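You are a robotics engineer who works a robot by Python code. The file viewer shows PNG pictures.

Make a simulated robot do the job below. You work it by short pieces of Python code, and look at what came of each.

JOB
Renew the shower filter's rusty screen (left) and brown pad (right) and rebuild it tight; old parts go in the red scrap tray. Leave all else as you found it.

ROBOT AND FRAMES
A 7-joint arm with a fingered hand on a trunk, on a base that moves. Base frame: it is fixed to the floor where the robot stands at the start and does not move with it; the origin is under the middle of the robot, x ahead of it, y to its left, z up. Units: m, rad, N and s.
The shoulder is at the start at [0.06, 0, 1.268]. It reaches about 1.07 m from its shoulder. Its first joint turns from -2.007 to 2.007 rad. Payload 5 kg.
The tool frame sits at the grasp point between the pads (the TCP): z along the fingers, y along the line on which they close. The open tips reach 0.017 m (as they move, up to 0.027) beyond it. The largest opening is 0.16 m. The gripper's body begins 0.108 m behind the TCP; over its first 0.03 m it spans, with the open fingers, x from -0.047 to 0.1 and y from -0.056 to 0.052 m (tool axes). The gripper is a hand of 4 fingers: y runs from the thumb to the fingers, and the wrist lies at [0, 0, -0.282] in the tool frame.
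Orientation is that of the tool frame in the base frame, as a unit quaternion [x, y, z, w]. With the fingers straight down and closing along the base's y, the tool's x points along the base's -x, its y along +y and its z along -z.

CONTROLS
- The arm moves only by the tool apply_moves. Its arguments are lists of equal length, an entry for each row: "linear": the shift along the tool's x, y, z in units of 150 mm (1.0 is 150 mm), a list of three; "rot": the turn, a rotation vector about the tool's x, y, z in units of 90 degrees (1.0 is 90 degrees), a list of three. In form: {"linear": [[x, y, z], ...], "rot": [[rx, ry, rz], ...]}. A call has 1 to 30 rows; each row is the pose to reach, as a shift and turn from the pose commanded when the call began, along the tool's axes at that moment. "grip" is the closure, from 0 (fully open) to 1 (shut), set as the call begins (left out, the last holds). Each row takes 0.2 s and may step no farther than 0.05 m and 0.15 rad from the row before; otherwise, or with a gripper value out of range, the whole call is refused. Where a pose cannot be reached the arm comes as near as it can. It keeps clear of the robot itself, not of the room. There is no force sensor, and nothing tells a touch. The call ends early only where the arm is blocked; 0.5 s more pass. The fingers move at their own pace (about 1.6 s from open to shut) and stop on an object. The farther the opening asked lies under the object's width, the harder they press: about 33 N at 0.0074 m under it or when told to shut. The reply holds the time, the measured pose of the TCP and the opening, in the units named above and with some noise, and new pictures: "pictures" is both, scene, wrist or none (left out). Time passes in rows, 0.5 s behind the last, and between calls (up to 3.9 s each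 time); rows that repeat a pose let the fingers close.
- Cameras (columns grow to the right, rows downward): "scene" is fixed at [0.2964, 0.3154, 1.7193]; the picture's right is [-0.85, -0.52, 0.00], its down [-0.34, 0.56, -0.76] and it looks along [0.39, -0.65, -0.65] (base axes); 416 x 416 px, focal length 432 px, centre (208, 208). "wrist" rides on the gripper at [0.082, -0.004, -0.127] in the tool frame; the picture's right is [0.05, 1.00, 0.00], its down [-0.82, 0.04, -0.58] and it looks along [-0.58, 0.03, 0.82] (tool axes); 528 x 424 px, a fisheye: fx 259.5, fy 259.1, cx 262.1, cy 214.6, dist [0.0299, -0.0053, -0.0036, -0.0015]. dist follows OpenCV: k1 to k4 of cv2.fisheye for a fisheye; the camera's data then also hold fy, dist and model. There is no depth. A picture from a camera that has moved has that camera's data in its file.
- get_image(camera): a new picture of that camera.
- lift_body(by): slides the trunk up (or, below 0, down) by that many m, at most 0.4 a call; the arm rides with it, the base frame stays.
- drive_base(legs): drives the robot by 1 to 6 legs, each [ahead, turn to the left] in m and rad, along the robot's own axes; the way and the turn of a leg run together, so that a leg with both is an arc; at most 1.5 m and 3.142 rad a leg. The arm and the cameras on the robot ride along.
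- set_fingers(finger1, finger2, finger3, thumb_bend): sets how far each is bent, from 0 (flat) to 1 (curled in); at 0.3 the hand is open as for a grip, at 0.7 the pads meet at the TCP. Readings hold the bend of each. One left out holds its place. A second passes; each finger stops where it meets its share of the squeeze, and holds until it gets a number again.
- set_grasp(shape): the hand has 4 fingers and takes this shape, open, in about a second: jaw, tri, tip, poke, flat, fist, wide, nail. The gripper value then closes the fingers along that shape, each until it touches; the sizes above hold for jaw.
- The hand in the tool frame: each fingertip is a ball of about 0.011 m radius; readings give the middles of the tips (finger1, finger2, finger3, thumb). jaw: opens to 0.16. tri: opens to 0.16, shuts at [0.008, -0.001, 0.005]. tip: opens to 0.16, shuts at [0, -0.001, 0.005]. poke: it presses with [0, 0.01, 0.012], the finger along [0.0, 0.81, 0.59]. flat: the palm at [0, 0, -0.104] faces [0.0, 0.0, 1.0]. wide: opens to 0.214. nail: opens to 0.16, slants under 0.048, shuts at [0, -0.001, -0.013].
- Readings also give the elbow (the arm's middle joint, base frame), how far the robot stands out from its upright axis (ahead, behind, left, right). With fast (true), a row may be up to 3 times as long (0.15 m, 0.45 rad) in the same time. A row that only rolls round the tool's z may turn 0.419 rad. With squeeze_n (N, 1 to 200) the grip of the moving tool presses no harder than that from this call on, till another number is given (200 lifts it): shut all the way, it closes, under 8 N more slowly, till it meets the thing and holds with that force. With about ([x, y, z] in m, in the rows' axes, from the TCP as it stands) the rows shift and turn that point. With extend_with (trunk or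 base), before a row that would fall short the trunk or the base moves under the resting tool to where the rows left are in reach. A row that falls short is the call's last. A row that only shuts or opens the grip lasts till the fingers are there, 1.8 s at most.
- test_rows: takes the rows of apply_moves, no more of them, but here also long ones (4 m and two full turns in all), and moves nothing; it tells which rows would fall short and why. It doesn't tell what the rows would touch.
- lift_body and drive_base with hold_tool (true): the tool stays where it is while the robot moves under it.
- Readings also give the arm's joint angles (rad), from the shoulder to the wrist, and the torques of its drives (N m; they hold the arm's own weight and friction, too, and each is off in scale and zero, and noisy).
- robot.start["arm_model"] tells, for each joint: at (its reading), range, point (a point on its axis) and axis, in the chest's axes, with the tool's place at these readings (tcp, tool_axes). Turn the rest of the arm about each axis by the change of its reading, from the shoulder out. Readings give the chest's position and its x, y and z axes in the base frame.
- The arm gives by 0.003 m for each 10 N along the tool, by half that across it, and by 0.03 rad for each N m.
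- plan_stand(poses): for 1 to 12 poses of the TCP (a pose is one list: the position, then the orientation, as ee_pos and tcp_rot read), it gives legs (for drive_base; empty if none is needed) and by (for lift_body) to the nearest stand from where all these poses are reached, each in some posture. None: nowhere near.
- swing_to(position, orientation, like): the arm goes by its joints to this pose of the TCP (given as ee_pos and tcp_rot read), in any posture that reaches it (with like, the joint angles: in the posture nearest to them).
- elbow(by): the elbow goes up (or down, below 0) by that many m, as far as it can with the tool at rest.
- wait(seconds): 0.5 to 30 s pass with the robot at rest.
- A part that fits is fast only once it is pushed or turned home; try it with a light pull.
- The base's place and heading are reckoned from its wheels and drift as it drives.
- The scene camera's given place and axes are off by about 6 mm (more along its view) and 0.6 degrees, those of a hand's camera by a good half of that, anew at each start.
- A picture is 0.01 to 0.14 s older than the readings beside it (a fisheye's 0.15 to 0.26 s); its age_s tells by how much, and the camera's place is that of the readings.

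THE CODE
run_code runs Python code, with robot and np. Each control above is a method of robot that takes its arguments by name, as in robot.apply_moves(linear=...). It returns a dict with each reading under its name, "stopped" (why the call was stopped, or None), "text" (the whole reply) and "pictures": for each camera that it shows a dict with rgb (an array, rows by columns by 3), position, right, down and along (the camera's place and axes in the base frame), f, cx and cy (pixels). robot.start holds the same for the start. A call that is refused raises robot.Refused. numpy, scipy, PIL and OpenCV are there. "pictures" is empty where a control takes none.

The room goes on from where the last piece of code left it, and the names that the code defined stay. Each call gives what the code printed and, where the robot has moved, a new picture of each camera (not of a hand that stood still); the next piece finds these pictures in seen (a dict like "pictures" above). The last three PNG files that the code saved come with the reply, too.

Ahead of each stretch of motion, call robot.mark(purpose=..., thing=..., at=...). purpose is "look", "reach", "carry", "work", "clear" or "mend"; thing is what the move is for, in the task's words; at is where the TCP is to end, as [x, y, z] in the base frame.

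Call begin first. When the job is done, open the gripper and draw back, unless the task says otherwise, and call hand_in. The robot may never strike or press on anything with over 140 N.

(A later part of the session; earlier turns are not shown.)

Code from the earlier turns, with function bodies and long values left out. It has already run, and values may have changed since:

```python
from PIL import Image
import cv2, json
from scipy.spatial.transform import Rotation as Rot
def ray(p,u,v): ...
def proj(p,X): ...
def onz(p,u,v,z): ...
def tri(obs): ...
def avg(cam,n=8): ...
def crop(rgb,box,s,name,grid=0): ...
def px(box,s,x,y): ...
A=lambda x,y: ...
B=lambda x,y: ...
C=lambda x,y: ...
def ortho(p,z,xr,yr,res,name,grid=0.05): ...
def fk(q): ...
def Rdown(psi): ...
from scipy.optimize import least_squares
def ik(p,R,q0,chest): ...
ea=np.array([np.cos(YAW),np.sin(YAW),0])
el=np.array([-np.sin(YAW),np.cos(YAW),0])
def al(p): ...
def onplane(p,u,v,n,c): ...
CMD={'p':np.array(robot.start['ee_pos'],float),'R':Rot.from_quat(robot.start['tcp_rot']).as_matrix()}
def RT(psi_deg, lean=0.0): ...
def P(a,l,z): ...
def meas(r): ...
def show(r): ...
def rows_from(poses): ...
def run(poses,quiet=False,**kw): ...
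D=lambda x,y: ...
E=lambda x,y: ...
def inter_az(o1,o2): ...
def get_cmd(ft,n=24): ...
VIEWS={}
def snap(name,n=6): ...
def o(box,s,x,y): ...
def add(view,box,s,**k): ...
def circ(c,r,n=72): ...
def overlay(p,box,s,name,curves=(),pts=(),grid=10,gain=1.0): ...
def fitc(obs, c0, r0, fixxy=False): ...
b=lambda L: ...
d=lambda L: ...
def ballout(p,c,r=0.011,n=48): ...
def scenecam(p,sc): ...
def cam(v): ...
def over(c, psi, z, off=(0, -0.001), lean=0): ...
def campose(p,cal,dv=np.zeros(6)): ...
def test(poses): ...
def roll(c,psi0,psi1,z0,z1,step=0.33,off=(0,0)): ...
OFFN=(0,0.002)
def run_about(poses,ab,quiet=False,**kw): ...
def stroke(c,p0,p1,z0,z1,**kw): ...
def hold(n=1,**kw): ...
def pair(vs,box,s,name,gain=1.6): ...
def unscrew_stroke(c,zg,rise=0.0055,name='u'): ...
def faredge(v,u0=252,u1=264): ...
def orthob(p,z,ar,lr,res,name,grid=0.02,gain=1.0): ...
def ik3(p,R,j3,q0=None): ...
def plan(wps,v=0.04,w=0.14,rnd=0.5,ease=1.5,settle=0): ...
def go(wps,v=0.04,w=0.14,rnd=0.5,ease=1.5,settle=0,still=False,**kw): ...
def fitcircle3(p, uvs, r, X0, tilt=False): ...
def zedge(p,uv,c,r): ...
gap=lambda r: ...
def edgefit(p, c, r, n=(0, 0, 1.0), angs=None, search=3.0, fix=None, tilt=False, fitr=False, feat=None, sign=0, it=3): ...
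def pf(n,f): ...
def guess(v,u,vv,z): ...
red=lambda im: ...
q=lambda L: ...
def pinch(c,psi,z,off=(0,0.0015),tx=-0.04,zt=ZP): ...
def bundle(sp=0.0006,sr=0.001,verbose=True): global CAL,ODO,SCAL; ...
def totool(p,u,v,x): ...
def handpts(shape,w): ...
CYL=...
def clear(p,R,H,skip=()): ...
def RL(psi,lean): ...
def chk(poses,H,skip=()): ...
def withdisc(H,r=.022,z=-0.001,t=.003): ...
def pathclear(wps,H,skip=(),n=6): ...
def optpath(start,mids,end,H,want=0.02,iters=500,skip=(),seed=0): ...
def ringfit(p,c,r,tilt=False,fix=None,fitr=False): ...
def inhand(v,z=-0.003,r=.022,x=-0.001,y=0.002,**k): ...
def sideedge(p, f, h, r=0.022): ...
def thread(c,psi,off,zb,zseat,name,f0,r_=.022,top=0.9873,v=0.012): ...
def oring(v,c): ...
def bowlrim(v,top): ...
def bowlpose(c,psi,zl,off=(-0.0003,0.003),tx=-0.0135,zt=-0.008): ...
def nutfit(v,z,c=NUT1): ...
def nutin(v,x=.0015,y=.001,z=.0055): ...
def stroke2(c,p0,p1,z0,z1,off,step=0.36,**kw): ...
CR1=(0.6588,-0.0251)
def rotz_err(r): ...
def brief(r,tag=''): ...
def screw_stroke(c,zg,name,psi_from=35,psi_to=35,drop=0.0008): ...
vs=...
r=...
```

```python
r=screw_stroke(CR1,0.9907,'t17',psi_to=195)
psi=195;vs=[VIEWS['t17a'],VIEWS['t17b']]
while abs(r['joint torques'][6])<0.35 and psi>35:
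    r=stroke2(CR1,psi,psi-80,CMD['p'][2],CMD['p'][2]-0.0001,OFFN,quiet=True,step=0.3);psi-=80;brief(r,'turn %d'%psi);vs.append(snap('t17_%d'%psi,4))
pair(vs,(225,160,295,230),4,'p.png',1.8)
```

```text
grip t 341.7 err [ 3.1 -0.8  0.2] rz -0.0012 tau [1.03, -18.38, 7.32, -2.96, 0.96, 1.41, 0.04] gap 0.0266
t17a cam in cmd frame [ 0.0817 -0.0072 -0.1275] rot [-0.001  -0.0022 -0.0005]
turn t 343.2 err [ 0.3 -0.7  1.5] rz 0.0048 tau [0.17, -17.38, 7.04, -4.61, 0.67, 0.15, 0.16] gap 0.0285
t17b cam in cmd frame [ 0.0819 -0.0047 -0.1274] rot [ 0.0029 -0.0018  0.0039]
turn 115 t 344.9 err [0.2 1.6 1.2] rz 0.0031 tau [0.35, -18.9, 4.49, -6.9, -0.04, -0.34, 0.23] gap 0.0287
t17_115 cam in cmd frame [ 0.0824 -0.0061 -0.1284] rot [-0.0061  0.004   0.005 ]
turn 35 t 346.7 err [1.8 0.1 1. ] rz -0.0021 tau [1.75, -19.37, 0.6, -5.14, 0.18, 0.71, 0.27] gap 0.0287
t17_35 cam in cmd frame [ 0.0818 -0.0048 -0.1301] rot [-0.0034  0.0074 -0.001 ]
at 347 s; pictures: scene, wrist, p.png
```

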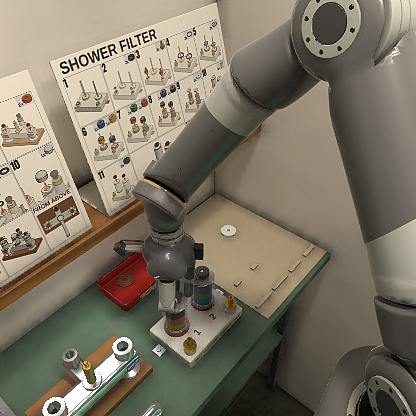

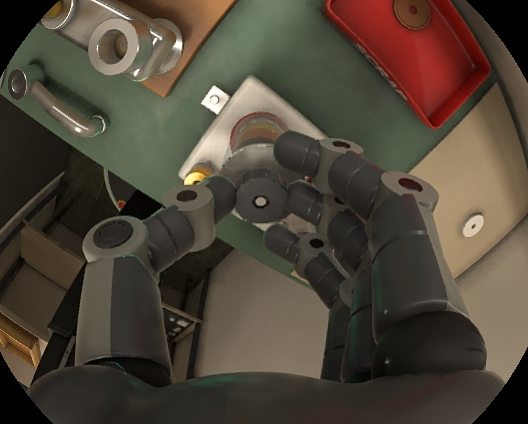

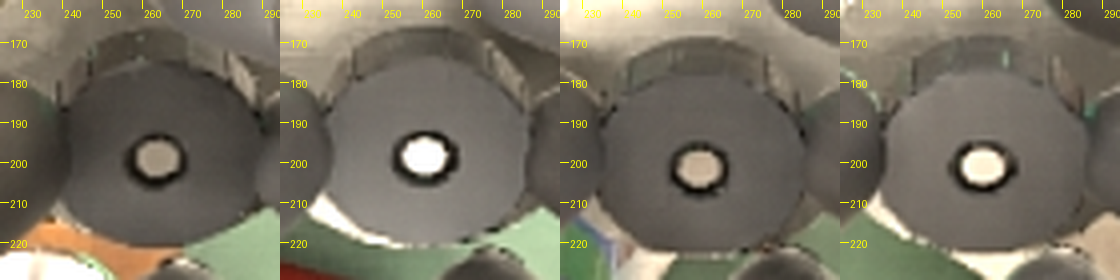

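```python
from scipy.special import erf
def tipdepth(v,uv=None,zt=0.989,c=None):
    p=cam(v);g=np.asarray(p['rgb']).mean(2)
    if uv is None:
        sub=cv2.GaussianBlur(g,(0,0),2.0)-cv2.GaussianBlur(g,(0,0),5.0);u0,v0=proj(p,P(*(c or CR1),zt));u0=int(u0);v0=int(v0)
        s=sub[v0-8:v0+9,u0-8:u0+9];j,i=np.unravel_index(s.argmax(),s.shape);uv=(u0-8+i,v0-8+j)
    U,Vv=np.meshgrid(np.arange(int(uv[0])-12,int(uv[0])+13),np.arange(int(uv[1])-11,int(uv[1])+12));G=g[Vv,U]
    X0=onz(p,*uv,zt);J=np.stack([(onz(p,uv[0]+1,uv[1],zt)-X0)[:2],(onz(p,uv[0],uv[1]+1,zt)-X0)[:2]],1)*1000
    def disc(cu,cv_,rr,s):
        d=np.stack([U-cu,Vv-cv_],-1)@J.T;return .5*(1-erf((np.linalg.norm(d,axis=-1)-rr)/s))
    def model(x):
        h=disc(x[0],x[1],x[2],x[6]);t=disc(x[3],x[4],x[5],x[6])*h
        A=np.stack([1-h,(1-h)*(U-uv[0]),(1-h)*(Vv-uv[1]),h-t,t],-1).reshape(-1,5);co=np.linalg.lstsq(A,G.ravel(),rcond=None)[0];return A@co-G.ravel()
    s=least_squares(model,[uv[0],uv[1],5,uv[0],uv[1],3.2,.4]);x=s.x
    dz=proj(p,X0-[0,0,.001])-np.array(uv);off=x[3:5]-x[:2]
    return dict(depth_mm=round(float(off@dz/(dz@dz)),2),side=round(float(off@np.array([-dz[1],dz[0]])/np.linalg.norm(dz)),2),rh=round(x[2],2),rt=round(x[5],2),rms=round(float(np.std(s.fun)),1))
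for v in['n1b','n1c','n1d','n1e','n1f','n1h','n1j','t12b','t13b','t14b','t15b','t16a','t16b','t16c','t17a','t17b','t17_115','t17_35']:
    x=VIEWS[v]['cmd'][1][:,0]
    try: print(v,round(np.degrees(np.arctan2(x@el,x@ea))%360),tipdepth(v))
    except Exception as e: print(v,e)
```

```text
n1b 35 {'depth_mm': 0.09, 'side': -0.21, 'rh': np.float64(4.11), 'rt': np.float64(3.27), 'rms': 3.3}
n1c 35 {'depth_mm': 0.3, 'side': -0.06, 'rh': np.float64(4.39), 'rt': np.float64(3.06), 'rms': 4.7}
n1d 35 {'depth_mm': 0.48, 'side': 0.26, 'rh': np.float64(4.49), 'rt': np.float64(3.04), 'rms': 4.8}
n1e 235 {'depth_mm': 1.42, 'side': 0.06, 'rh': np.float64(4.58), 'rt': np.float64(3.06), 'rms': 4.5}
n1f 275 {'depth_mm': 1.98, 'side': 0.35, 'rh': np.float64(4.44), 'rt': np.float64(3.18), 'rms': 3.8}
n1h 40 {'depth_mm': 1.9, 'side': -0.49, 'rh': np.float64(4.44), 'rt': np.float64(3.19), 'rms': 3.5}
n1j 275 {'depth_mm': 3.46, 'side': -0.1, 'rh': np.float64(4.53), 'rt': np.float64(3.52), 'rms': 3.7}
t12b 35 {'depth_mm': 3.79, 'side': 0.09, 'rh': np.float64(4.61), 'rt': np.float64(3.15), 'rms': 3.8}
t13b 35 {'depth_mm': 3.05, 'side': 0.16, 'rh': np.float64(4.69), 'rt': np.float64(3.16), 'rms': 4.2}
t14b 35 {'depth_mm': 1.91, 'side': 0.25, 'rh': np.float64(4.6), 'rt': np.float64(3.08), 'rms': 5.2}
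t15b 35 {'depth_mm': 1.17, 'side': 0.17, 'rh': np.float64(4.54), 'rt': np.float64(3.07), 'rms': 5.1}
t16a 275 {'depth_mm': 1.57, 'side': 0.35, 'rh': np.float64(4.41), 'rt': np.float64(3.14), 'rms': 3.6}
t16b 155 {'depth_mm': 1.06, 'side': -0.14, 'rh': np.float64(4.65), 'rt': np.float64(3.04), 'rms': 6.1}
t16c 35 {'depth_mm': 0.73, 'side': 0.09, 'rh': np.float64(4.56), 'rt': np.float64(3.01), 'rms': 4.6}
t17a 275 {'depth_mm': 0.73, 'side': 0.41, 'rh': np.float64(4.44), 'rt': np.float64(3.07), 'rms': 3.5}
t17b 195 {'depth_mm': 0.51, 'side': -0.2, 'rh': np.float64(4.7), 'rt': np.float64(3.02), 'rms': 5.2}
t17_115 115 {'depth_mm': 0.36, 'side': 0.05, 'rh': np.float64(4.19), 'rt': np.float64(3.18), 'rms': 3.7}
t17_35 35 {'depth_mm': 0.46, 'side': 0.1, 'rh': np.float64(4.44), 'rt': np.float64(3.06), 'rms': 5.3}
at 347 s; pictures: none, as the robot has not moved
```

```python
V=snap('t17e',16)
def unwrap(v,zt=0.989):
    p=cam(v);g=np.asarray(p['rgb'],float)
    d=tipd=None
    gg=g.mean(2);sub=cv2.GaussianBlur(gg,(0,0),2.0)-cv2.GaussianBlur(gg,(0,0),5.0);u0,v0=proj(p,P(*CR1,zt));u0=int(u0);v0=int(v0)
    s=sub[v0-8:v0+9,u0-8:u0+9];j,i=np.unravel_index(s.argmax(),s.shape);c=onz(p,u0-8+i,v0-8+j+.3,zt)
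    ux=p['tR'][:,0].copy();ux[2]=0;ux/=np.linalg.norm(ux);uy=np.cross(ux,[0,0,1.])
    a=np.radians(np.linspace(-75,75,900));zs=np.linspace(-.015,0.003,130)
    X=c+.016*(np.cos(a)[None,:,None]*ux+np.sin(a)[None,:,None]*uy)+zs[:,None,None]*np.array([0,0,1.])
    uv=proj(p,X).astype(np.float32);im=cv2.remap(g.astype(np.float32),uv[...,0],uv[...,1],cv2.INTER_CUBIC)
    m=np.median(im);return np.clip((im-m)*3+120,0,255).astype(np.uint8)
Image.fromarray(np.concatenate([unwrap(v) for v in['t16a','t16b','t16c','t17a','t17b','t17_115','t17_35','t17e']],0)).save('p.png')
print(tipdepth('t17e'))
```

```text
t17e cam in cmd frame [ 0.0818 -0.0048 -0.1301] rot [-0.0034  0.0074 -0.001 ]
{'depth_mm': 0.46, 'side': 0.1, 'rh': np.float64(4.44), 'rt': np.float64(3.06), 'rms': 5.3}
at 347 s; pictures: p.png
```

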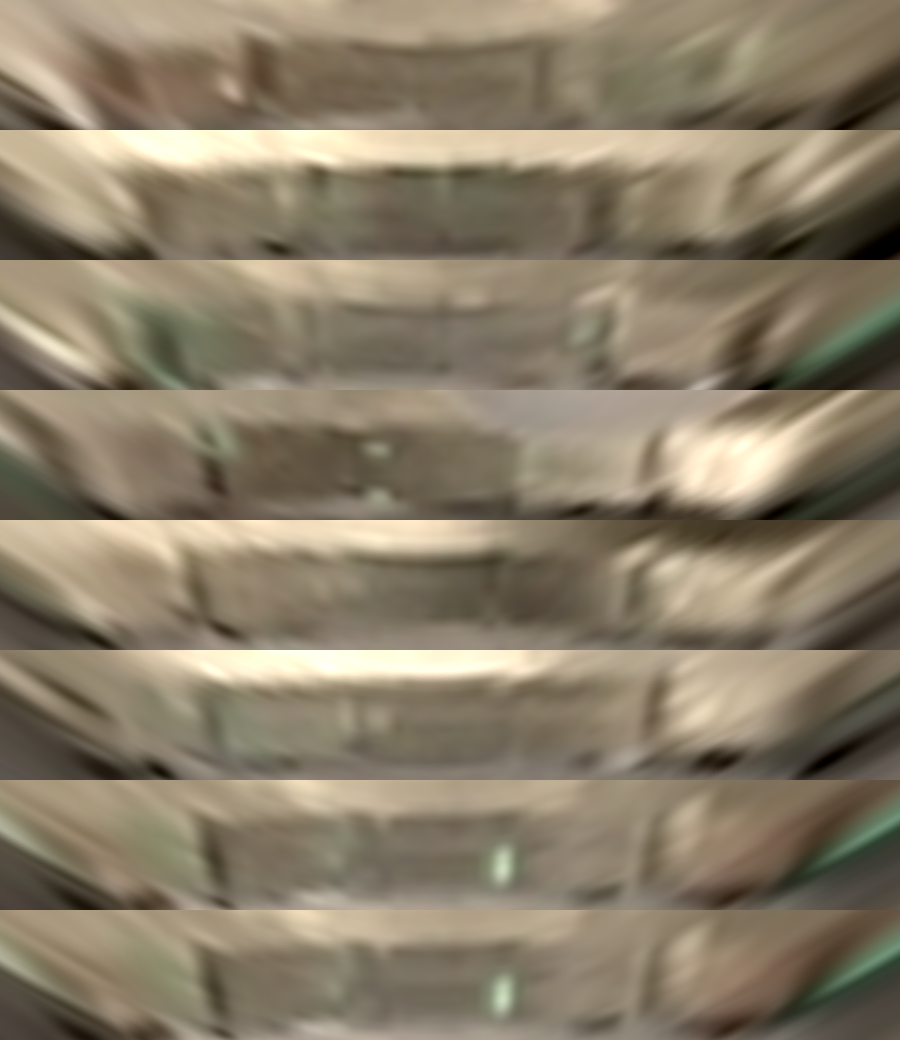

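```python
r=screw_stroke(CR1,0.9907,'t18',psi_to=220)
psi=220;names=['t17_35','t18a','t18b']
while abs(r['joint torques'][6])<0.5 and psi>110:
    r=stroke2(CR1,psi,psi-55,CMD['p'][2],CMD['p'][2],OFFN,quiet=True,step=0.3);psi-=55;brief(r,'turn %d'%psi);snap('t18_%d'%psi,4);names.append('t18_%d'%psi)
Image.fromarray(np.concatenate([unwrap(v) for v in names],0)).save('p.png')
for v in names: print(v,tipdepth(v))
```

```text
grip t 352.5 err [ 3.6 -0.1 -0.8] rz -0.0012 tau [-0.3, -18.51, 7.38, -3.11, 0.95, 1.47, 0.09] gap 0.0278
t18a cam in cmd frame [ 0.0827 -0.0067 -0.1275] rot [-0.0022 -0.0008 -0.0019]
turn t 353.7 err [0.8 0.3 0.3] rz -0.0017 tau [0.83, -19.06, 7.82, -4.44, 0.75, 0.47, 0.25] gap 0.0272
t18b cam in cmd frame [ 0.0809 -0.0049 -0.1278] rot [-0.0021 -0.0003 -0.0018]
turn 165 t 355.2 err [-1.6  0.6  0.6] rz -0.002 tau [0.28, -19.1, 6.72, -7.98, -0.15, -0.64, 0.11] gap 0.0272
t18_165 cam in cmd frame [ 0.0834 -0.0048 -0.1281] rot [-0.0008  0.0042  0.0015]
turn 110 t 356.7 err [0.2 1.8 0.6] rz 0.0015 tau [1.99, -21.11, 3.08, -8.87, -0.61, -0.23, 0.33] gap 0.0278
t18_110 cam in cmd frame [ 0.0844 -0.0042 -0.1274] rot [-0.0015 -0.0003  0.0003]
t17_35 {'depth_mm': 0.46, 'side': 0.1, 'rh': np.float64(4.44), 'rt': np.float64(3.06), 'rms': 5.3}
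t18a {'depth_mm': 0.36, 'side': 0.42, 'rh': np.float64(4.49), 'rt': np.float64(3.04), 'rms': 3.4}
t18b {'depth_mm': 0.63, 'side': -0.08, 'rh': np.float64(4.64), 'rt': np.float64(3.06), 'rms': 4.1}
t18_165 {'depth_mm': 0.51, 'side': -0.06, 'rh': np.float64(4.73), 'rt': np.float64(3.06), 'rms': 5.8}
t18_110 {'depth_mm': 0.71, 'side': 0.2, 'rh': np.float64(4.53), 'rt': np.float64(3.07), 'rms': 4.6}
at 357 s; pictures: scene, wrist, p.png
```

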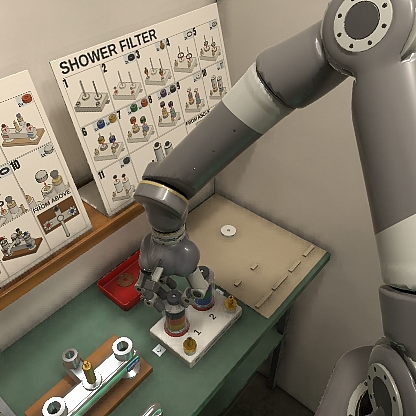

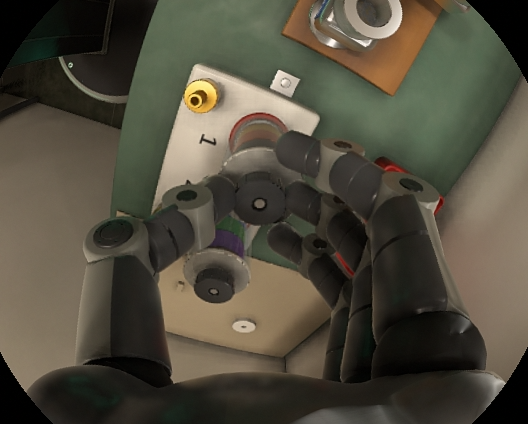

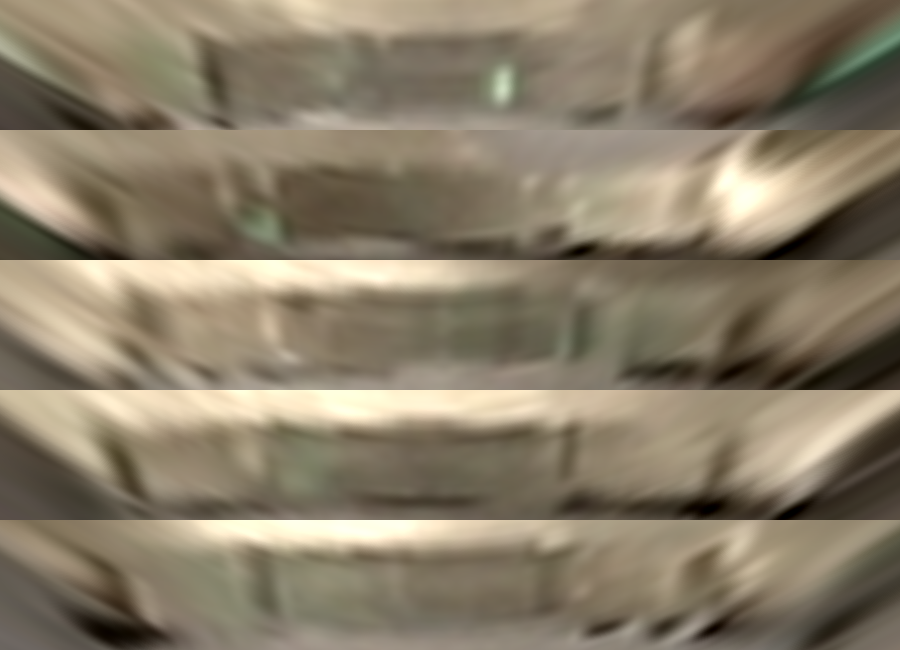

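```python
r=stroke2(CR1,110,97,CMD['p'][2],CMD['p'][2],OFFN,quiet=True,step=0.3);brief(r,'turn');snap('t18_97',4)
print(r['bend'],r['fingertips'])
Image.fromarray(np.concatenate([unwrap(v) for v in['t18_165','t18_110','t18_97']],0)).save('p.png')
pair([VIEWS['t18_110'],VIEWS['t18_97']],(215,155,305,235),6.5,'p2.png',1.9)
print(tipdepth('t18_97'))
print(r['text'])
```

```text
turn t 357.6 err [-1.2  0.3  0.5] rz 0.0011 tau [0.74, -19.58, 3.89, -7.03, -0.08, 0.06, 0.18] gap 0.0274
t18_97 cam in cmd frame [ 0.0817 -0.0062 -0.1294] rot [-0.0004  0.0007  0.0011]
[0.67, 0.62, 0.67, 0.65] [[0.0301, 0.0183, 0.0049], [0.0, 0.0261, 0.0066], [-0.0299, 0.0186, 0.0046], [-0.001, -0.0233, 0.0038]]
{'depth_mm': 0.57, 'side': -0.19, 'rh': np.float64(4.28), 'rt': np.float64(3.09), 'rms': 4.4}
time_s: 357.6
ee_pos: [0.6439, -0.126, 0.991]
tcp_rot: [0.719, 0.695, 0.001, 0.0]
grip_width: 0.022
shape: jaw
bend: [0.67, 0.62, 0.67, 0.65]
fingertips: [[0.0301, 0.0183, 0.0049], [0.0, 0.0261, 0.0066], [-0.0299, 0.0186, 0.0046], [-0.001, -0.0233, 0.0038]]
joint angles: [0.862, 0.63, 0.691, 2.077, -0.853, 0.768, 0.105]
joint torques: [0.74, -19.58, 3.89, -7.03, -0.08, 0.06, 0.18]
elbow: [0.383, -0.1745, 1.5656]
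joints allow a turn about the tool's z of: [5.061, -3.316]
trunk travel left (down, up): [-0.877, 0.113]
robot x, y, heading: [0.1361, -0.0007, -0.003]
stands out: [0.581, 0.302, 0.345, 0.345]
chest position: [0.1384, 0.0004, 1.2694]
chest axes: [[1.0, -0.0005, 0.0001], [0.0005, 1.0, 0.0001], [-0.0001, -0.0001, 1.0]]
at 358 s; pictures: scene, wrist, p.png, p2.png
```

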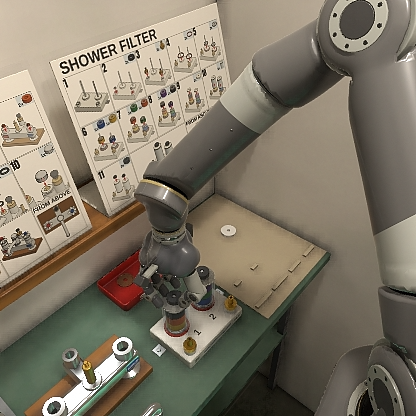

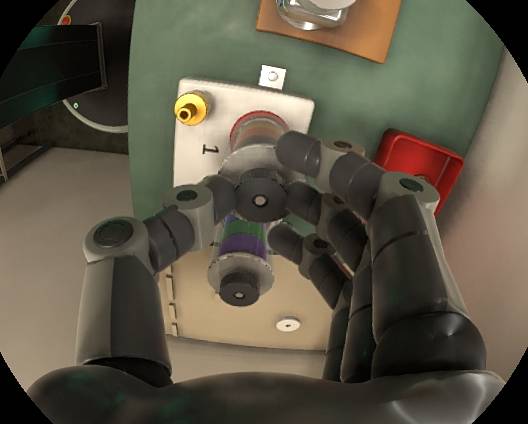

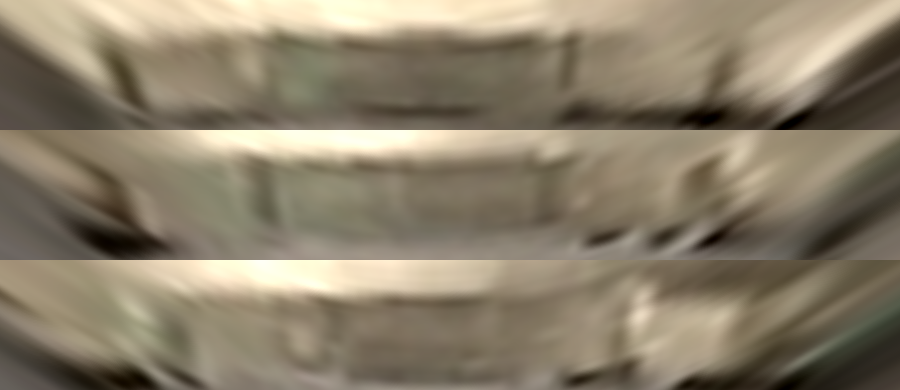

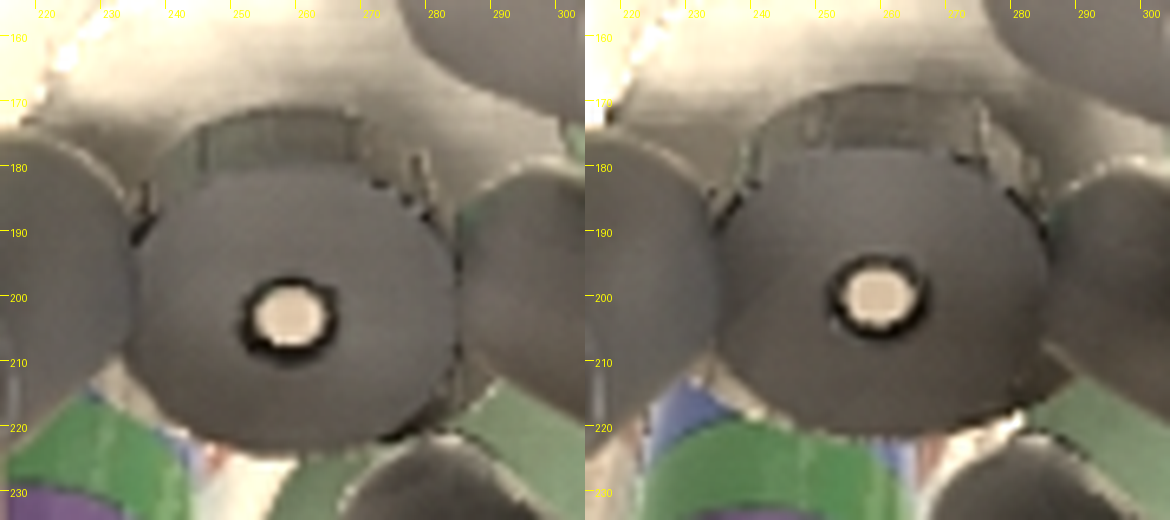

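```python
r=hold(1,grip=0.96,quiet=True);brief(r,'grip');print(r['bend'],r['grip_width'],r['fingertips']);snap('t19a',4)
r=stroke2(CR1,97,58,CMD['p'][2],CMD['p'][2],OFFN,quiet=True,step=0.2);brief(r,'turn');snap('t19b',4)
print(r['bend'],r['grip_width'],r['fingertips'])
Image.fromarray(np.concatenate([unwrap(v) for v in['t18_97','t19a','t19b']],0)).save('p.png')
pair([VIEWS['t19a'],VIEWS['t19b']],(215,155,305,235),6.5,'p2.png',1.9)
print(tipdepth('t19a'),tipdepth('t19b'))
```

```text
grip t 358.5 err [-2.   0.  -0.2] rz 0.0011 tau [0.37, -19.87, 4.55, -9.64, -0.14, -1.04, 0.26] gap 0.0248
[0.73, 0.61, 0.73, 0.65] 0.0177 [[0.0297, 0.0058, 0.0007], [-0.0003, 0.0263, 0.0064], [-0.0297, 0.0051, 0.001], [-0.0008, -0.0205, 0.0026]]
t19a cam in cmd frame [ 0.0813 -0.007  -0.1286] rot [-0.0047 -0.0007 -0.0003]
turn t 359.9 err [-0.2  3.9  0.6] rz -0.0119 tau [3.81, -21.09, -2.29, -8.61, -1.11, 0.22, 0.53] gap 0.0258
t19b cam in cmd frame [ 0.0851 -0.009  -0.1295] rot [-0.0042  0.0088 -0.0122]
[0.73, 0.61, 0.73, 0.66] 0.0168 [[0.031, 0.0044, 0.0011], [0.0001, 0.028, 0.0084], [-0.0297, 0.0042, 0.001], [0.0009, -0.0198, 0.0031]]
{'depth_mm': 0.71, 'side': -0.23, 'rh': np.float64(4.64), 'rt': np.float64(3.09), 'rms': 3.8} {'depth_mm': 0.22, 'side': 0.19, 'rh': np.float64(4.36), 'rt': np.float64(3.05), 'rms': 4.4}
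at 360 s; pictures: scene, wrist, p.png, p2.png
```

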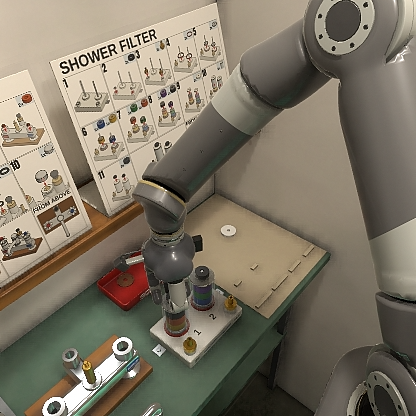

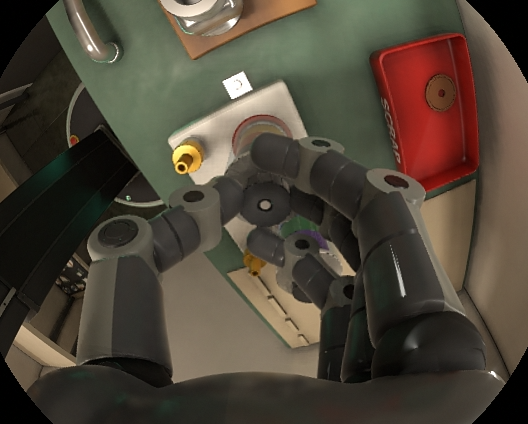

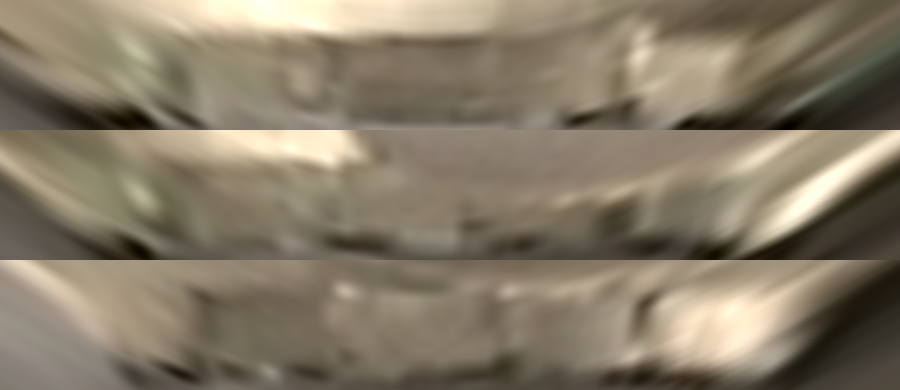

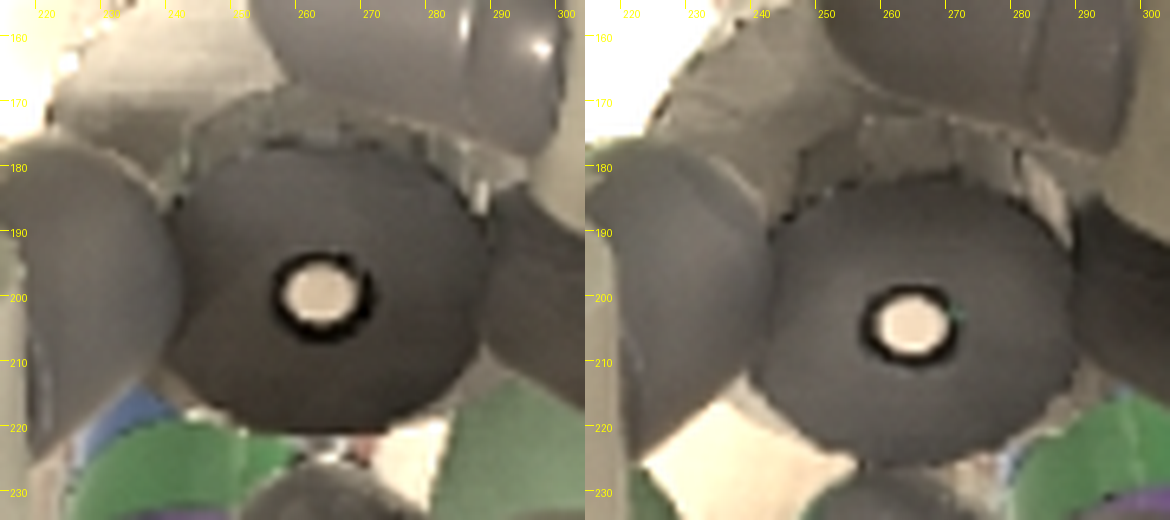

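```python
r=stroke2(CR1,58,45,CMD['p'][2],CMD['p'][2],OFFN,quiet=True,step=0.2);brief(r,'turn');snap('t19c',4)
print(r['bend'],r['grip_width'],r['fingertips'])
Image.fromarray(np.concatenate([unwrap(v) for v in['t19a','t19b','t19c']],0)).save('p.png')
pair([VIEWS['t19b'],VIEWS['t19c']],(215,155,305,235),6.5,'p2.png',1.9)
print(tipdepth('t19c'))
```

```text
turn t 360.8 err [-1.9  2.8  0.7] rz -0.015 tau [2.38, -20.23, -0.32, -10.01, -0.62, -0.47, 0.56] gap 0.0258
t19c cam in cmd frame [ 0.0821 -0.0096 -0.1294] rot [-0.0037  0.0038 -0.017 ]
[0.73, 0.61, 0.73, 0.66] 0.0167 [[0.031, 0.0044, 0.0011], [0.0001, 0.028, 0.0084], [-0.0297, 0.0042, 0.001], [0.0009, -0.0198, 0.0031]]
{'depth_mm': 0.35, 'side': -0.22, 'rh': np.float64(4.4), 'rt': np.float64(3.0), 'rms': 5.4}
at 361 s; pictures: scene, wrist, p.png, p2.png
```

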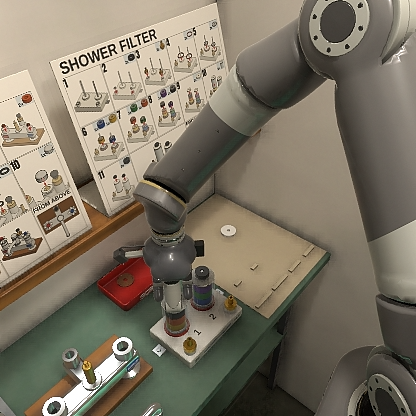

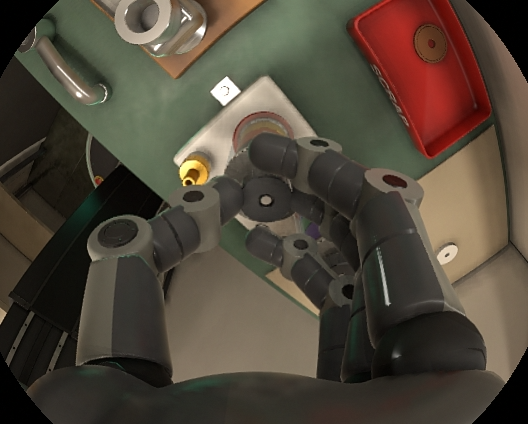

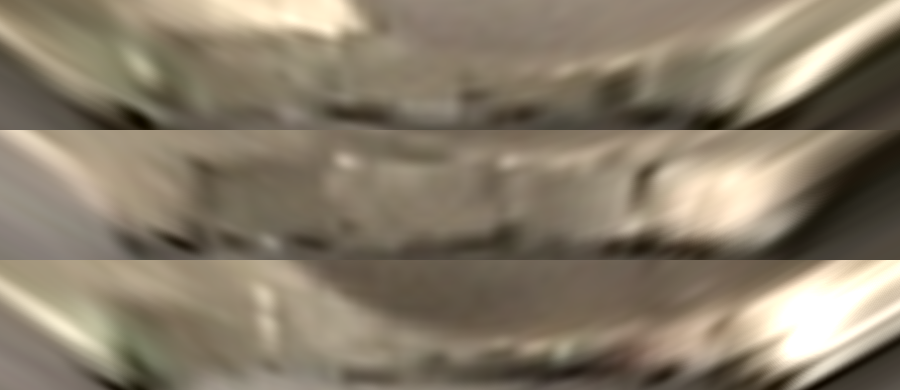

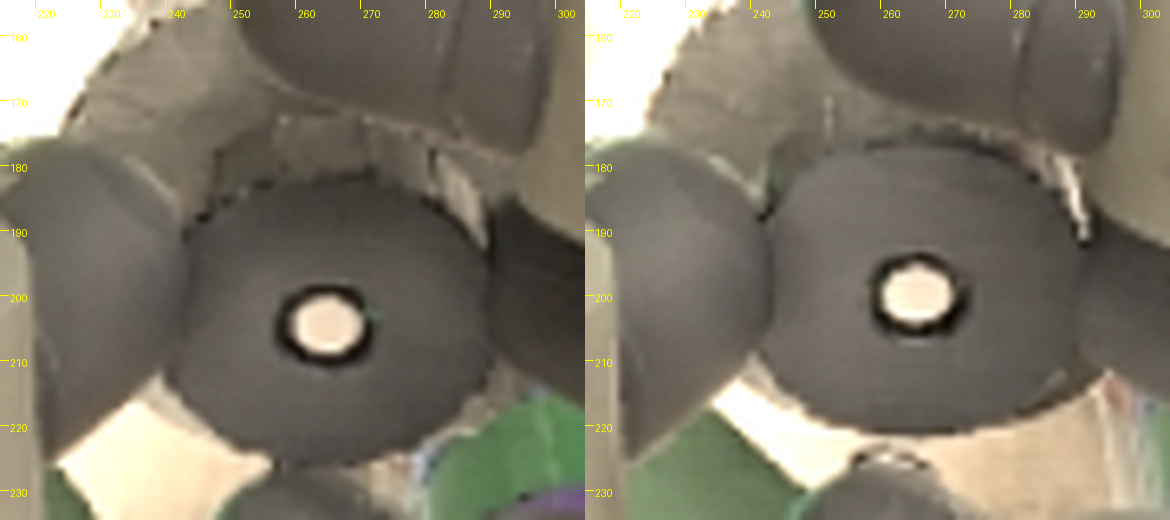

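```python
CYL['nut1']=(0.6588,-0.0251,0.0165,0.989)
CR2=(0.6577,-0.1155)
robot.mark(purpose='clear',thing='left knurled nut',at=over(CR1,45,1.02,OFFN)[0].tolist())
r=hold(1,grip=0.68,quiet=True)
w=[over(CR1,45,1.022,OFFN)+(0.02,),over((0.6582,-0.07),40,1.028,OFFN),over(CR2,35,1.022,OFFN),over(CR2,35,0.9907,OFFN)+(0.012,)]
ps=plan(w,v=0.035,settle=1,rnd=0.4);ps.append(ps[-1])
Hj=handpts('jaw',0.052)
chk(ps[2:-4],Hj);print(clear(*ps[-1],Hj,skip=('bowl2','nut2')))
robot.mark(purpose='reach',thing='right knurled nut',at=ps[-1][0].tolist())
r=run(ps)
V=snap('v0')
p=cam('v0');f=edgefit(p,P(*CR2,.989),.0161,search=5,fix='z');f=edgefit(p,f['c'],.0161,search=2,fix='z');pf('nut2',f)
print(tipdepth('v0',c=CR2))
overlay(p,(190,140,330,250),6,'p.png',[f['curve']],gain=1.4)
```

```text
rows 4 min clearances [(0.008, 'nut1', 'thumb', 0), (0.0142, 'nut2', 'finger', 3), (0.0161, 'shelf', 'cam', 2), (0.0193, 'shelf', 'cam', 1)]
(0.0178, 'shelf', 'cam')
t 364.5 stopped None alz [ 0.6564 -0.1144  0.9909] err mm [-0.1173 -0.5696  0.2   ] rot err [-0.0033  0.0054 -0.0001] w 0.052
  q [0.855, 0.593, 0.468, 2.018, -0.63, 0.724, 0.834] tau [0.45, -21.52, 2.16, -7.44, 0.03, -0.14, 0.1]
  bend [0.58, 0.57, 0.58, 0.57] tips [[0.0303, 0.0356, 0.0061], [0.0, 0.0366, 0.0057], [-0.0297, 0.0351, 0.0072], [-0.0003, -0.0389, 0.0034]]
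v0 cam in cmd frame [ 0.0816 -0.0046 -0.1278] rot [-0.0033  0.0021  0.0014]
nut2 alz [ 0.6581 -0.1145  0.989 ] tool [0.0009 0.0014 0.0018] r 0.0161 tilt [0. 0.] rms 0.52
{'depth_mm': 0.06, 'side': 0.0, 'rh': np.float64(4.59), 'rt': np.float64(3.05), 'rms': 4.8}
at 365 s; pictures: scene, wrist, p.png
```

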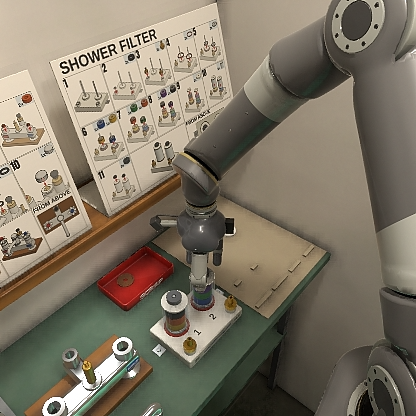

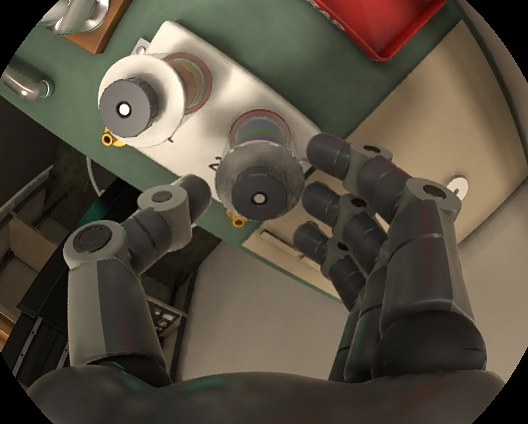

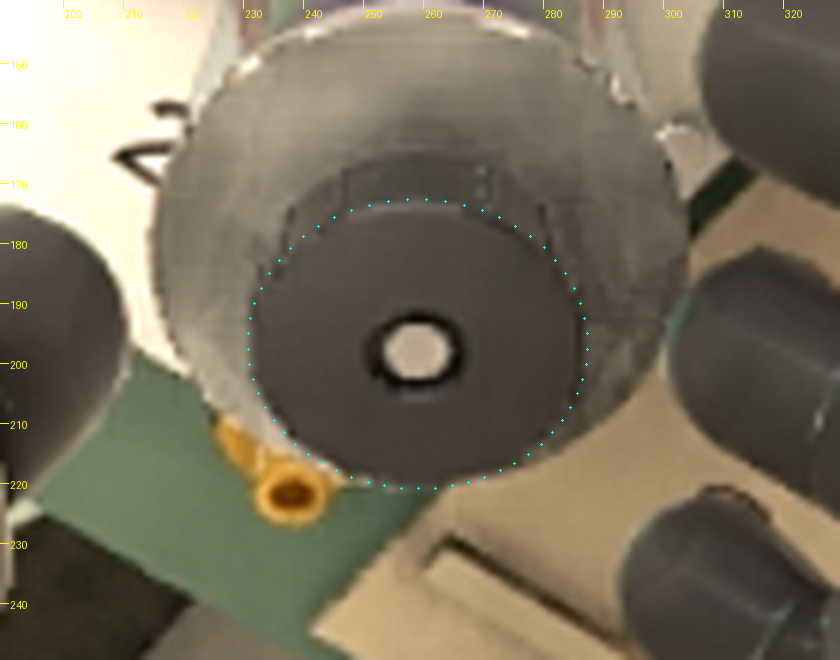

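```python
CR2=(0.6578,-0.1152)
def unwrap(v,zt=0.989,c=None):
    p=cam(v);g=np.asarray(p['rgb'],float)
    gg=g.mean(2);sub=cv2.GaussianBlur(gg,(0,0),2.0)-cv2.GaussianBlur(gg,(0,0),5.0);u0,v0=proj(p,P(*(c or CR1),zt));u0=int(u0);v0=int(v0)
    s=sub[v0-8:v0+9,u0-8:u0+9];j,i=np.unravel_index(s.argmax(),s.shape)
    w_=np.clip(sub[v0-8+j-3:v0-8+j+4,u0-8+i-3:u0-8+i+4],0,None)**2;dj=(w_.sum(1)@np.arange(-3,4))/w_.sum();di=(w_.sum(0)@np.arange(-3,4))/w_.sum()
    cc=onz(p,u0-8+i+di,v0-8+j+dj+.3,zt)
    ux=p['tR'][:,0].copy();ux[2]=0;ux/=np.linalg.norm(ux);uy=np.cross(ux,[0,0,1.])
    a=np.radians(np.linspace(-75,75,900));zs=np.linspace(-.015,0.003,130)
    X=cc+.016*(np.cos(a)[None,:,None]*ux+np.sin(a)[None,:,None]*uy)+zs[:,None,None]*np.array([0,0,1.])
    uv=proj(p,X).astype(np.float32);im=cv2.remap(g.astype(np.float32),uv[...,0],uv[...,1],cv2.INTER_CUBIC)
    m=np.median(im);return np.clip((im-m)*3+120,0,255).astype(np.uint8)
robot.mark(purpose='work',thing='right knurled nut',at=over(CR2,275,0.9995,OFFN)[0].tolist())
r=hold(1,grip=0.87,quiet=True);brief(r,'grip');print(r['bend']);snap('v1a',4)
r=stroke2(CR2,35,48,CMD['p'][2],CMD['p'][2],OFFN,quiet=True,step=0.2);brief(r,'turn');print(r['bend']);snap('v1b',4)
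r=stroke2(CR2,48,87,CMD['p'][2],CMD['p'][2],OFFN,quiet=True,step=0.3);brief(r,'turn');print(r['bend']);snap('v1c',4)
Image.fromarray(np.concatenate([unwrap(v,c=CR2) for v in['v0','v1a','v1b','v1c']],0)).save('p.png')
for v in['v1a','v1b','v1c']: print(tipdepth(v,c=CR2))
```

```text
grip t 366.0 err [-0.2  1.  -0.2] rz -0.004 tau [0.98, -22.39, 0.58, -10.33, -0.52, -0.95, 0.17] gap 0.0262
[0.71, 0.61, 0.71, 0.65]
v1a cam in cmd frame [ 0.0805 -0.0081 -0.1265] rot [-0.0051  0.0032 -0.0016]
turn t 367.2 err [-0.7  0.   0.8] rz 0.0057 tau [0.62, -21.09, 2.58, -7.84, -0.16, -0.49, 0.04] gap 0.0272
[0.67, 0.62, 0.68, 0.64]
v1b cam in cmd frame [ 0.0821 -0.0042 -0.1274] rot [-0.0003 -0.0024  0.0038]
turn t 368.4 err [-0.3 -0.5  0.1] rz -0.0004 tau [-0.32, -19.6, 4.0, -6.08, 0.18, -0.11, -0.01] gap 0.0272
[0.67, 0.62, 0.67, 0.64]
v1c cam in cmd frame [ 0.0813 -0.006  -0.1275] rot [-0.0041 -0.0001 -0.0004]
{'depth_mm': 0.16, 'side': 0.03, 'rh': np.float64(4.36), 'rt': np.float64(3.11), 'rms': 4.6}
{'depth_mm': 0.3, 'side': 0.26, 'rh': np.float64(4.44), 'rt': np.float64(3.05), 'rms': 5.0}
{'depth_mm': 0.81, 'side': -0.17, 'rh': np.float64(4.62), 'rt': np.float64(3.02), 'rms': 4.4}
at 368 s; pictures: scene, wrist, p.png
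```

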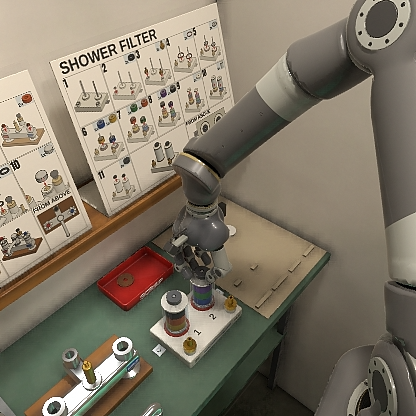

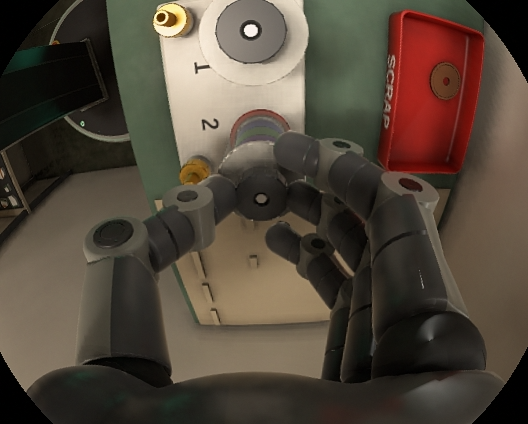

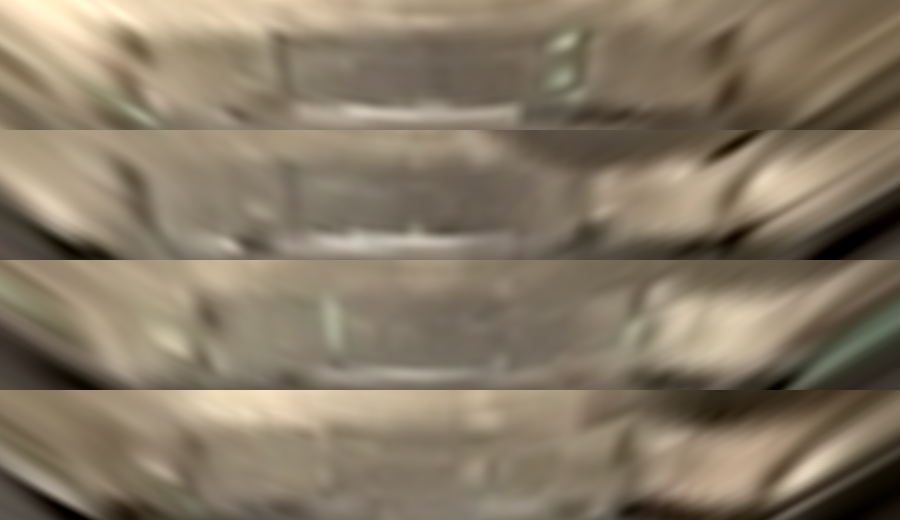

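```python
r=stroke2(CR2,87,275,CMD['p'][2],0.9915,OFFN,quiet=True);brief(r,'turn');snap('v1d',4);print(tipdepth('v1d',c=CR2,zt=.99))
def unscrew2(c,zg,name,psi_to=275,rise=None):
    hold(1,grip=0.70,quiet=True)
    stroke2(c,275,35,CMD['p'][2],zg,OFFN,quiet=True)
    r=hold(1,grip=0.87,quiet=True);snap(name+'a',2)
    r=stroke2(c,35,psi_to,zg,zg+(rise if rise is not None else 0.00083*(psi_to-35)/240),OFFN,quiet=True);brief(r,'turn');snap(name+'b',2);return r
for i in range(2,7):
    zg=0.9907+0.00083*(i-1)
    r=unscrew2(CR2,zg,'v%d'%i)
    try: print(i,tipdepth('v%da'%i,c=CR2,zt=zg-.0017),tipdepth('v%db'%i,c=CR2,zt=zg-.001))
    except Exception as e: print(e)
pair([VIEWS['v%db'%i] for i in range(2,7)],(235,175,283,225),5,'p.png',2.0)
```

```text
turn t 371.1 err [0.9 0.5 0.9] rz -0.0041 tau [0.7, -19.96, 9.09, -4.85, 0.35, 0.26, 0.08] gap 0.0277
v1d cam in cmd frame [ 0.0829 -0.0049 -0.1278] rot [ 0.0025 -0.0048 -0.0047]
{'depth_mm': 1.47, 'side': -0.07, 'rh': np.float64(4.19), 'rt': np.float64(3.09), 'rms': 4.2}
v2a cam in cmd frame [ 0.0817 -0.0082 -0.125 ] rot [-0.0001 -0.0044  0.0013]
turn t 379.8 err [-0.3 -0.4  0.6] rz -0.0055 tau [0.48, -18.19, 8.9, -3.55, 0.56, 0.38, 0.05] gap 0.0268
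v2b cam in cmd frame [ 0.0809 -0.0055 -0.1265] rot [ 0.0013 -0.0052 -0.0063]
2 {'depth_mm': 1.06, 'side': 0.35, 'rh': np.float64(4.4), 'rt': np.float64(3.08), 'rms': 4.2} {'depth_mm': 2.36, 'side': -0.26, 'rh': np.float64(4.3), 'rt': np.float64(3.15), 'rms': 4.2}
v3a cam in cmd frame [ 0.0821 -0.006  -0.1265] rot [ 0.0029 -0.0034  0.0011]
turn t 388.7 err [ 2.1 -0.1 -1. ] rz -0.0027 tau [1.18, -18.99, 8.84, -4.83, 0.26, 0.76, -0.02] gap 0.0269
v3b cam in cmd frame [ 0.082  -0.0031 -0.1282] rot [ 0.0049 -0.0009 -0.0023]
3 {'depth_mm': 1.97, 'side': 0.5, 'rh': np.float64(4.42), 'rt': np.float64(3.14), 'rms': 4.5} {'depth_mm': 3.3, 'side': 0.01, 'rh': np.float64(4.35), 'rt': np.float64(3.16), 'rms': 3.9}
v4a cam in cmd frame [ 0.0817 -0.007  -0.1256] rot [ 0.0005 -0.0033 -0.0013]
turn t 397.6 err [-0.1  1.3 -1. ] rz 0.0001 tau [0.42, -19.84, 9.23, -4.33, 0.22, 0.1, 0.1] gap 0.0287
v4b cam in cmd frame [ 0.0814 -0.0042 -0.1272] rot [ 0.0006 -0.0032 -0.0015]
4 {'depth_mm': 2.76, 'side': 0.56, 'rh': np.float64(4.53), 'rt': np.float64(3.2), 'rms': 4.6} {'depth_mm': 4.13, 'side': 0.03, 'rh': np.float64(4.28), 'rt': np.float64(3.01), 'rms': 3.6}
v5a cam in cmd frame [ 0.0797 -0.009  -0.1277] rot [-0.0004  0.0022  0.0005]
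turn t 406.5 err [ 0.3  0.4 -1. ] rz -0.0041 tau [0.76, -18.61, 8.21, -4.34, 0.28, 0.35, -0.01] gap 0.026
v5b cam in cmd frame [ 0.0807 -0.005  -0.1279] rot [ 0.001   0.0022 -0.0065]
5 {'depth_mm': 3.54, 'side': 0.28, 'rh': np.float64(4.48), 'rt': np.float64(3.08), 'rms': 3.6} {'depth_mm': 4.69, 'side': 0.18, 'rh': np.float64(4.25), 'rt': np.float64(2.8), 'rms': 3.0}
v6a cam in cmd frame [ 0.0811 -0.0088 -0.1267] rot [-0.0005 -0.0025  0.002 ]
turn t 415.3 err [0.8 0.6 1. ] rz -0.0069 tau [1.07, -18.45, 7.9, -3.38, 0.49, 0.83, -0.03] gap 0.0272
v6b cam in cmd frame [ 0.0808 -0.0055 -0.1269] rot [ 0.0056  0.0001 -0.0067]
6 {'depth_mm': 4.48, 'side': 0.26, 'rh': np.float64(4.52), 'rt': np.float64(3.08), 'rms': 3.4} {'depth_mm': -5443.52, 'side': 3986.71, 'rh': np.float64(9.11), 'rt': np.float64(4257.67), 'rms': 8.8}
at 415 s; pictures: scene, wrist, p.png
```

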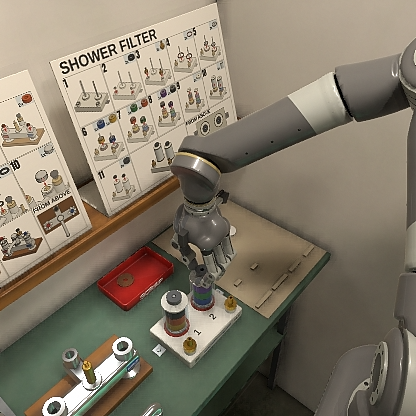

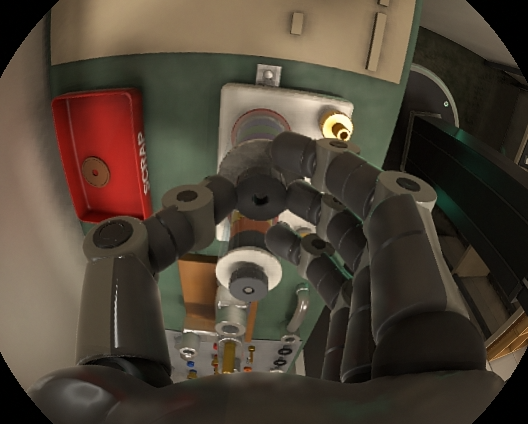

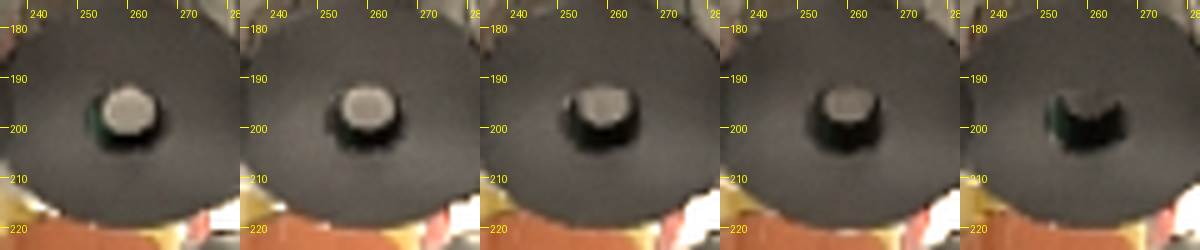

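```python
fe0=faredge(VIEWS['v6b'])
r=go([over(CR2,275,CMD['p'][2]+0.0035,OFFN)+(0.003,)],still=True,quiet=True);brief(r,'pull');V=snap('v6c',2)
print(fe0,faredge(V))
pair([VIEWS['v6b'],V],(215,140,305,235),6,'p.png',2.0)
```

```text
pull t 416.1 err [ 0.4 -0.7 -2.1] rz -0.0012 tau [1.05, -21.5, 10.07, -5.14, 0.05, 0.56, 0.07] gap 0.0286
v6c cam in cmd frame [ 0.0813 -0.0039 -0.1247] rot [ 0.0033 -0.0027 -0.0019]
220.15721649484536 220.0754817987152
at 416 s; pictures: scene, wrist, p.png
```

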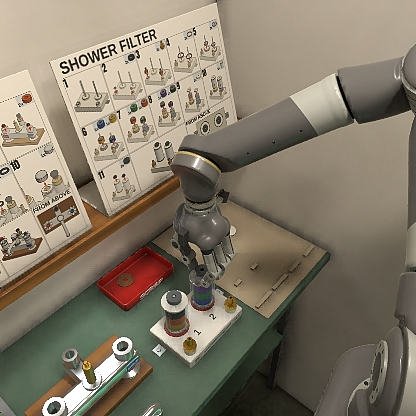

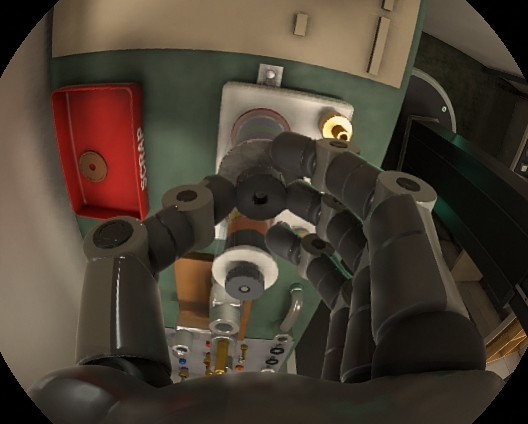

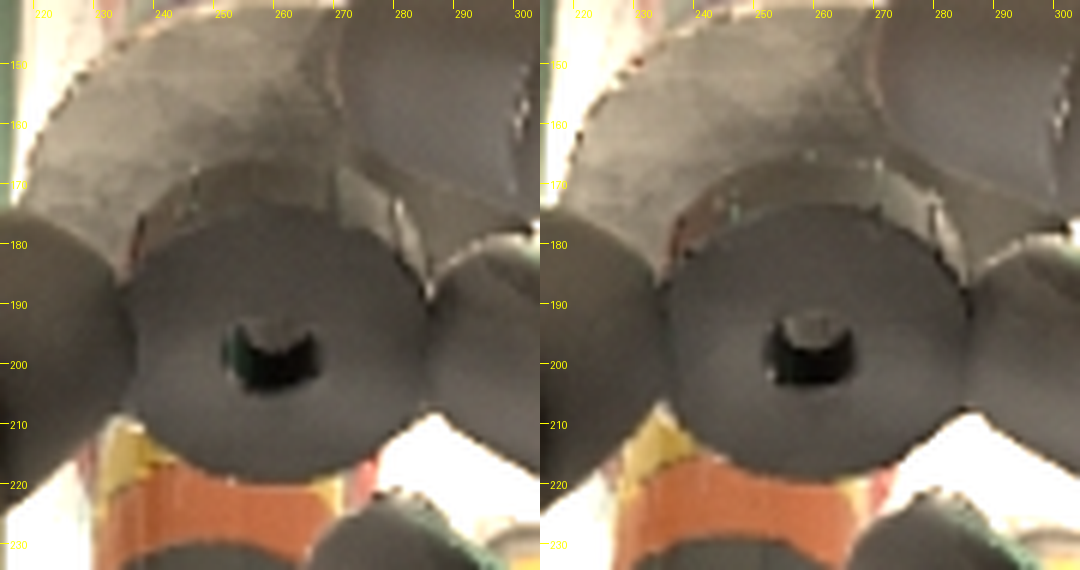

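```python
r=unscrew2(CR2,0.9957,'v7',psi_to=180,rise=0.004)
print(faredge(VIEWS['v7a']),faredge(VIEWS['v7b']))
pair([VIEWS['v7a'],VIEWS['v7b']],(215,140,305,235),6,'p.png',2.0)
```

```text
v7a cam in cmd frame [ 0.0822 -0.0085 -0.1262] rot [-0.0019  0.0002  0.0012]
turn t 423.9 err [ 0.2 -0.  -1.8] rz -0.0028 tau [-0.52, -19.79, 9.29, -5.8, 0.36, 0.09, 0.08] gap 0.0274
v7b cam in cmd frame [ 0.0831 -0.0051 -0.1281] rot [-0.0046 -0.0007 -0.002 ]
225.43743257820927 228.5
at 424 s; pictures: scene, wrist, p.png
```

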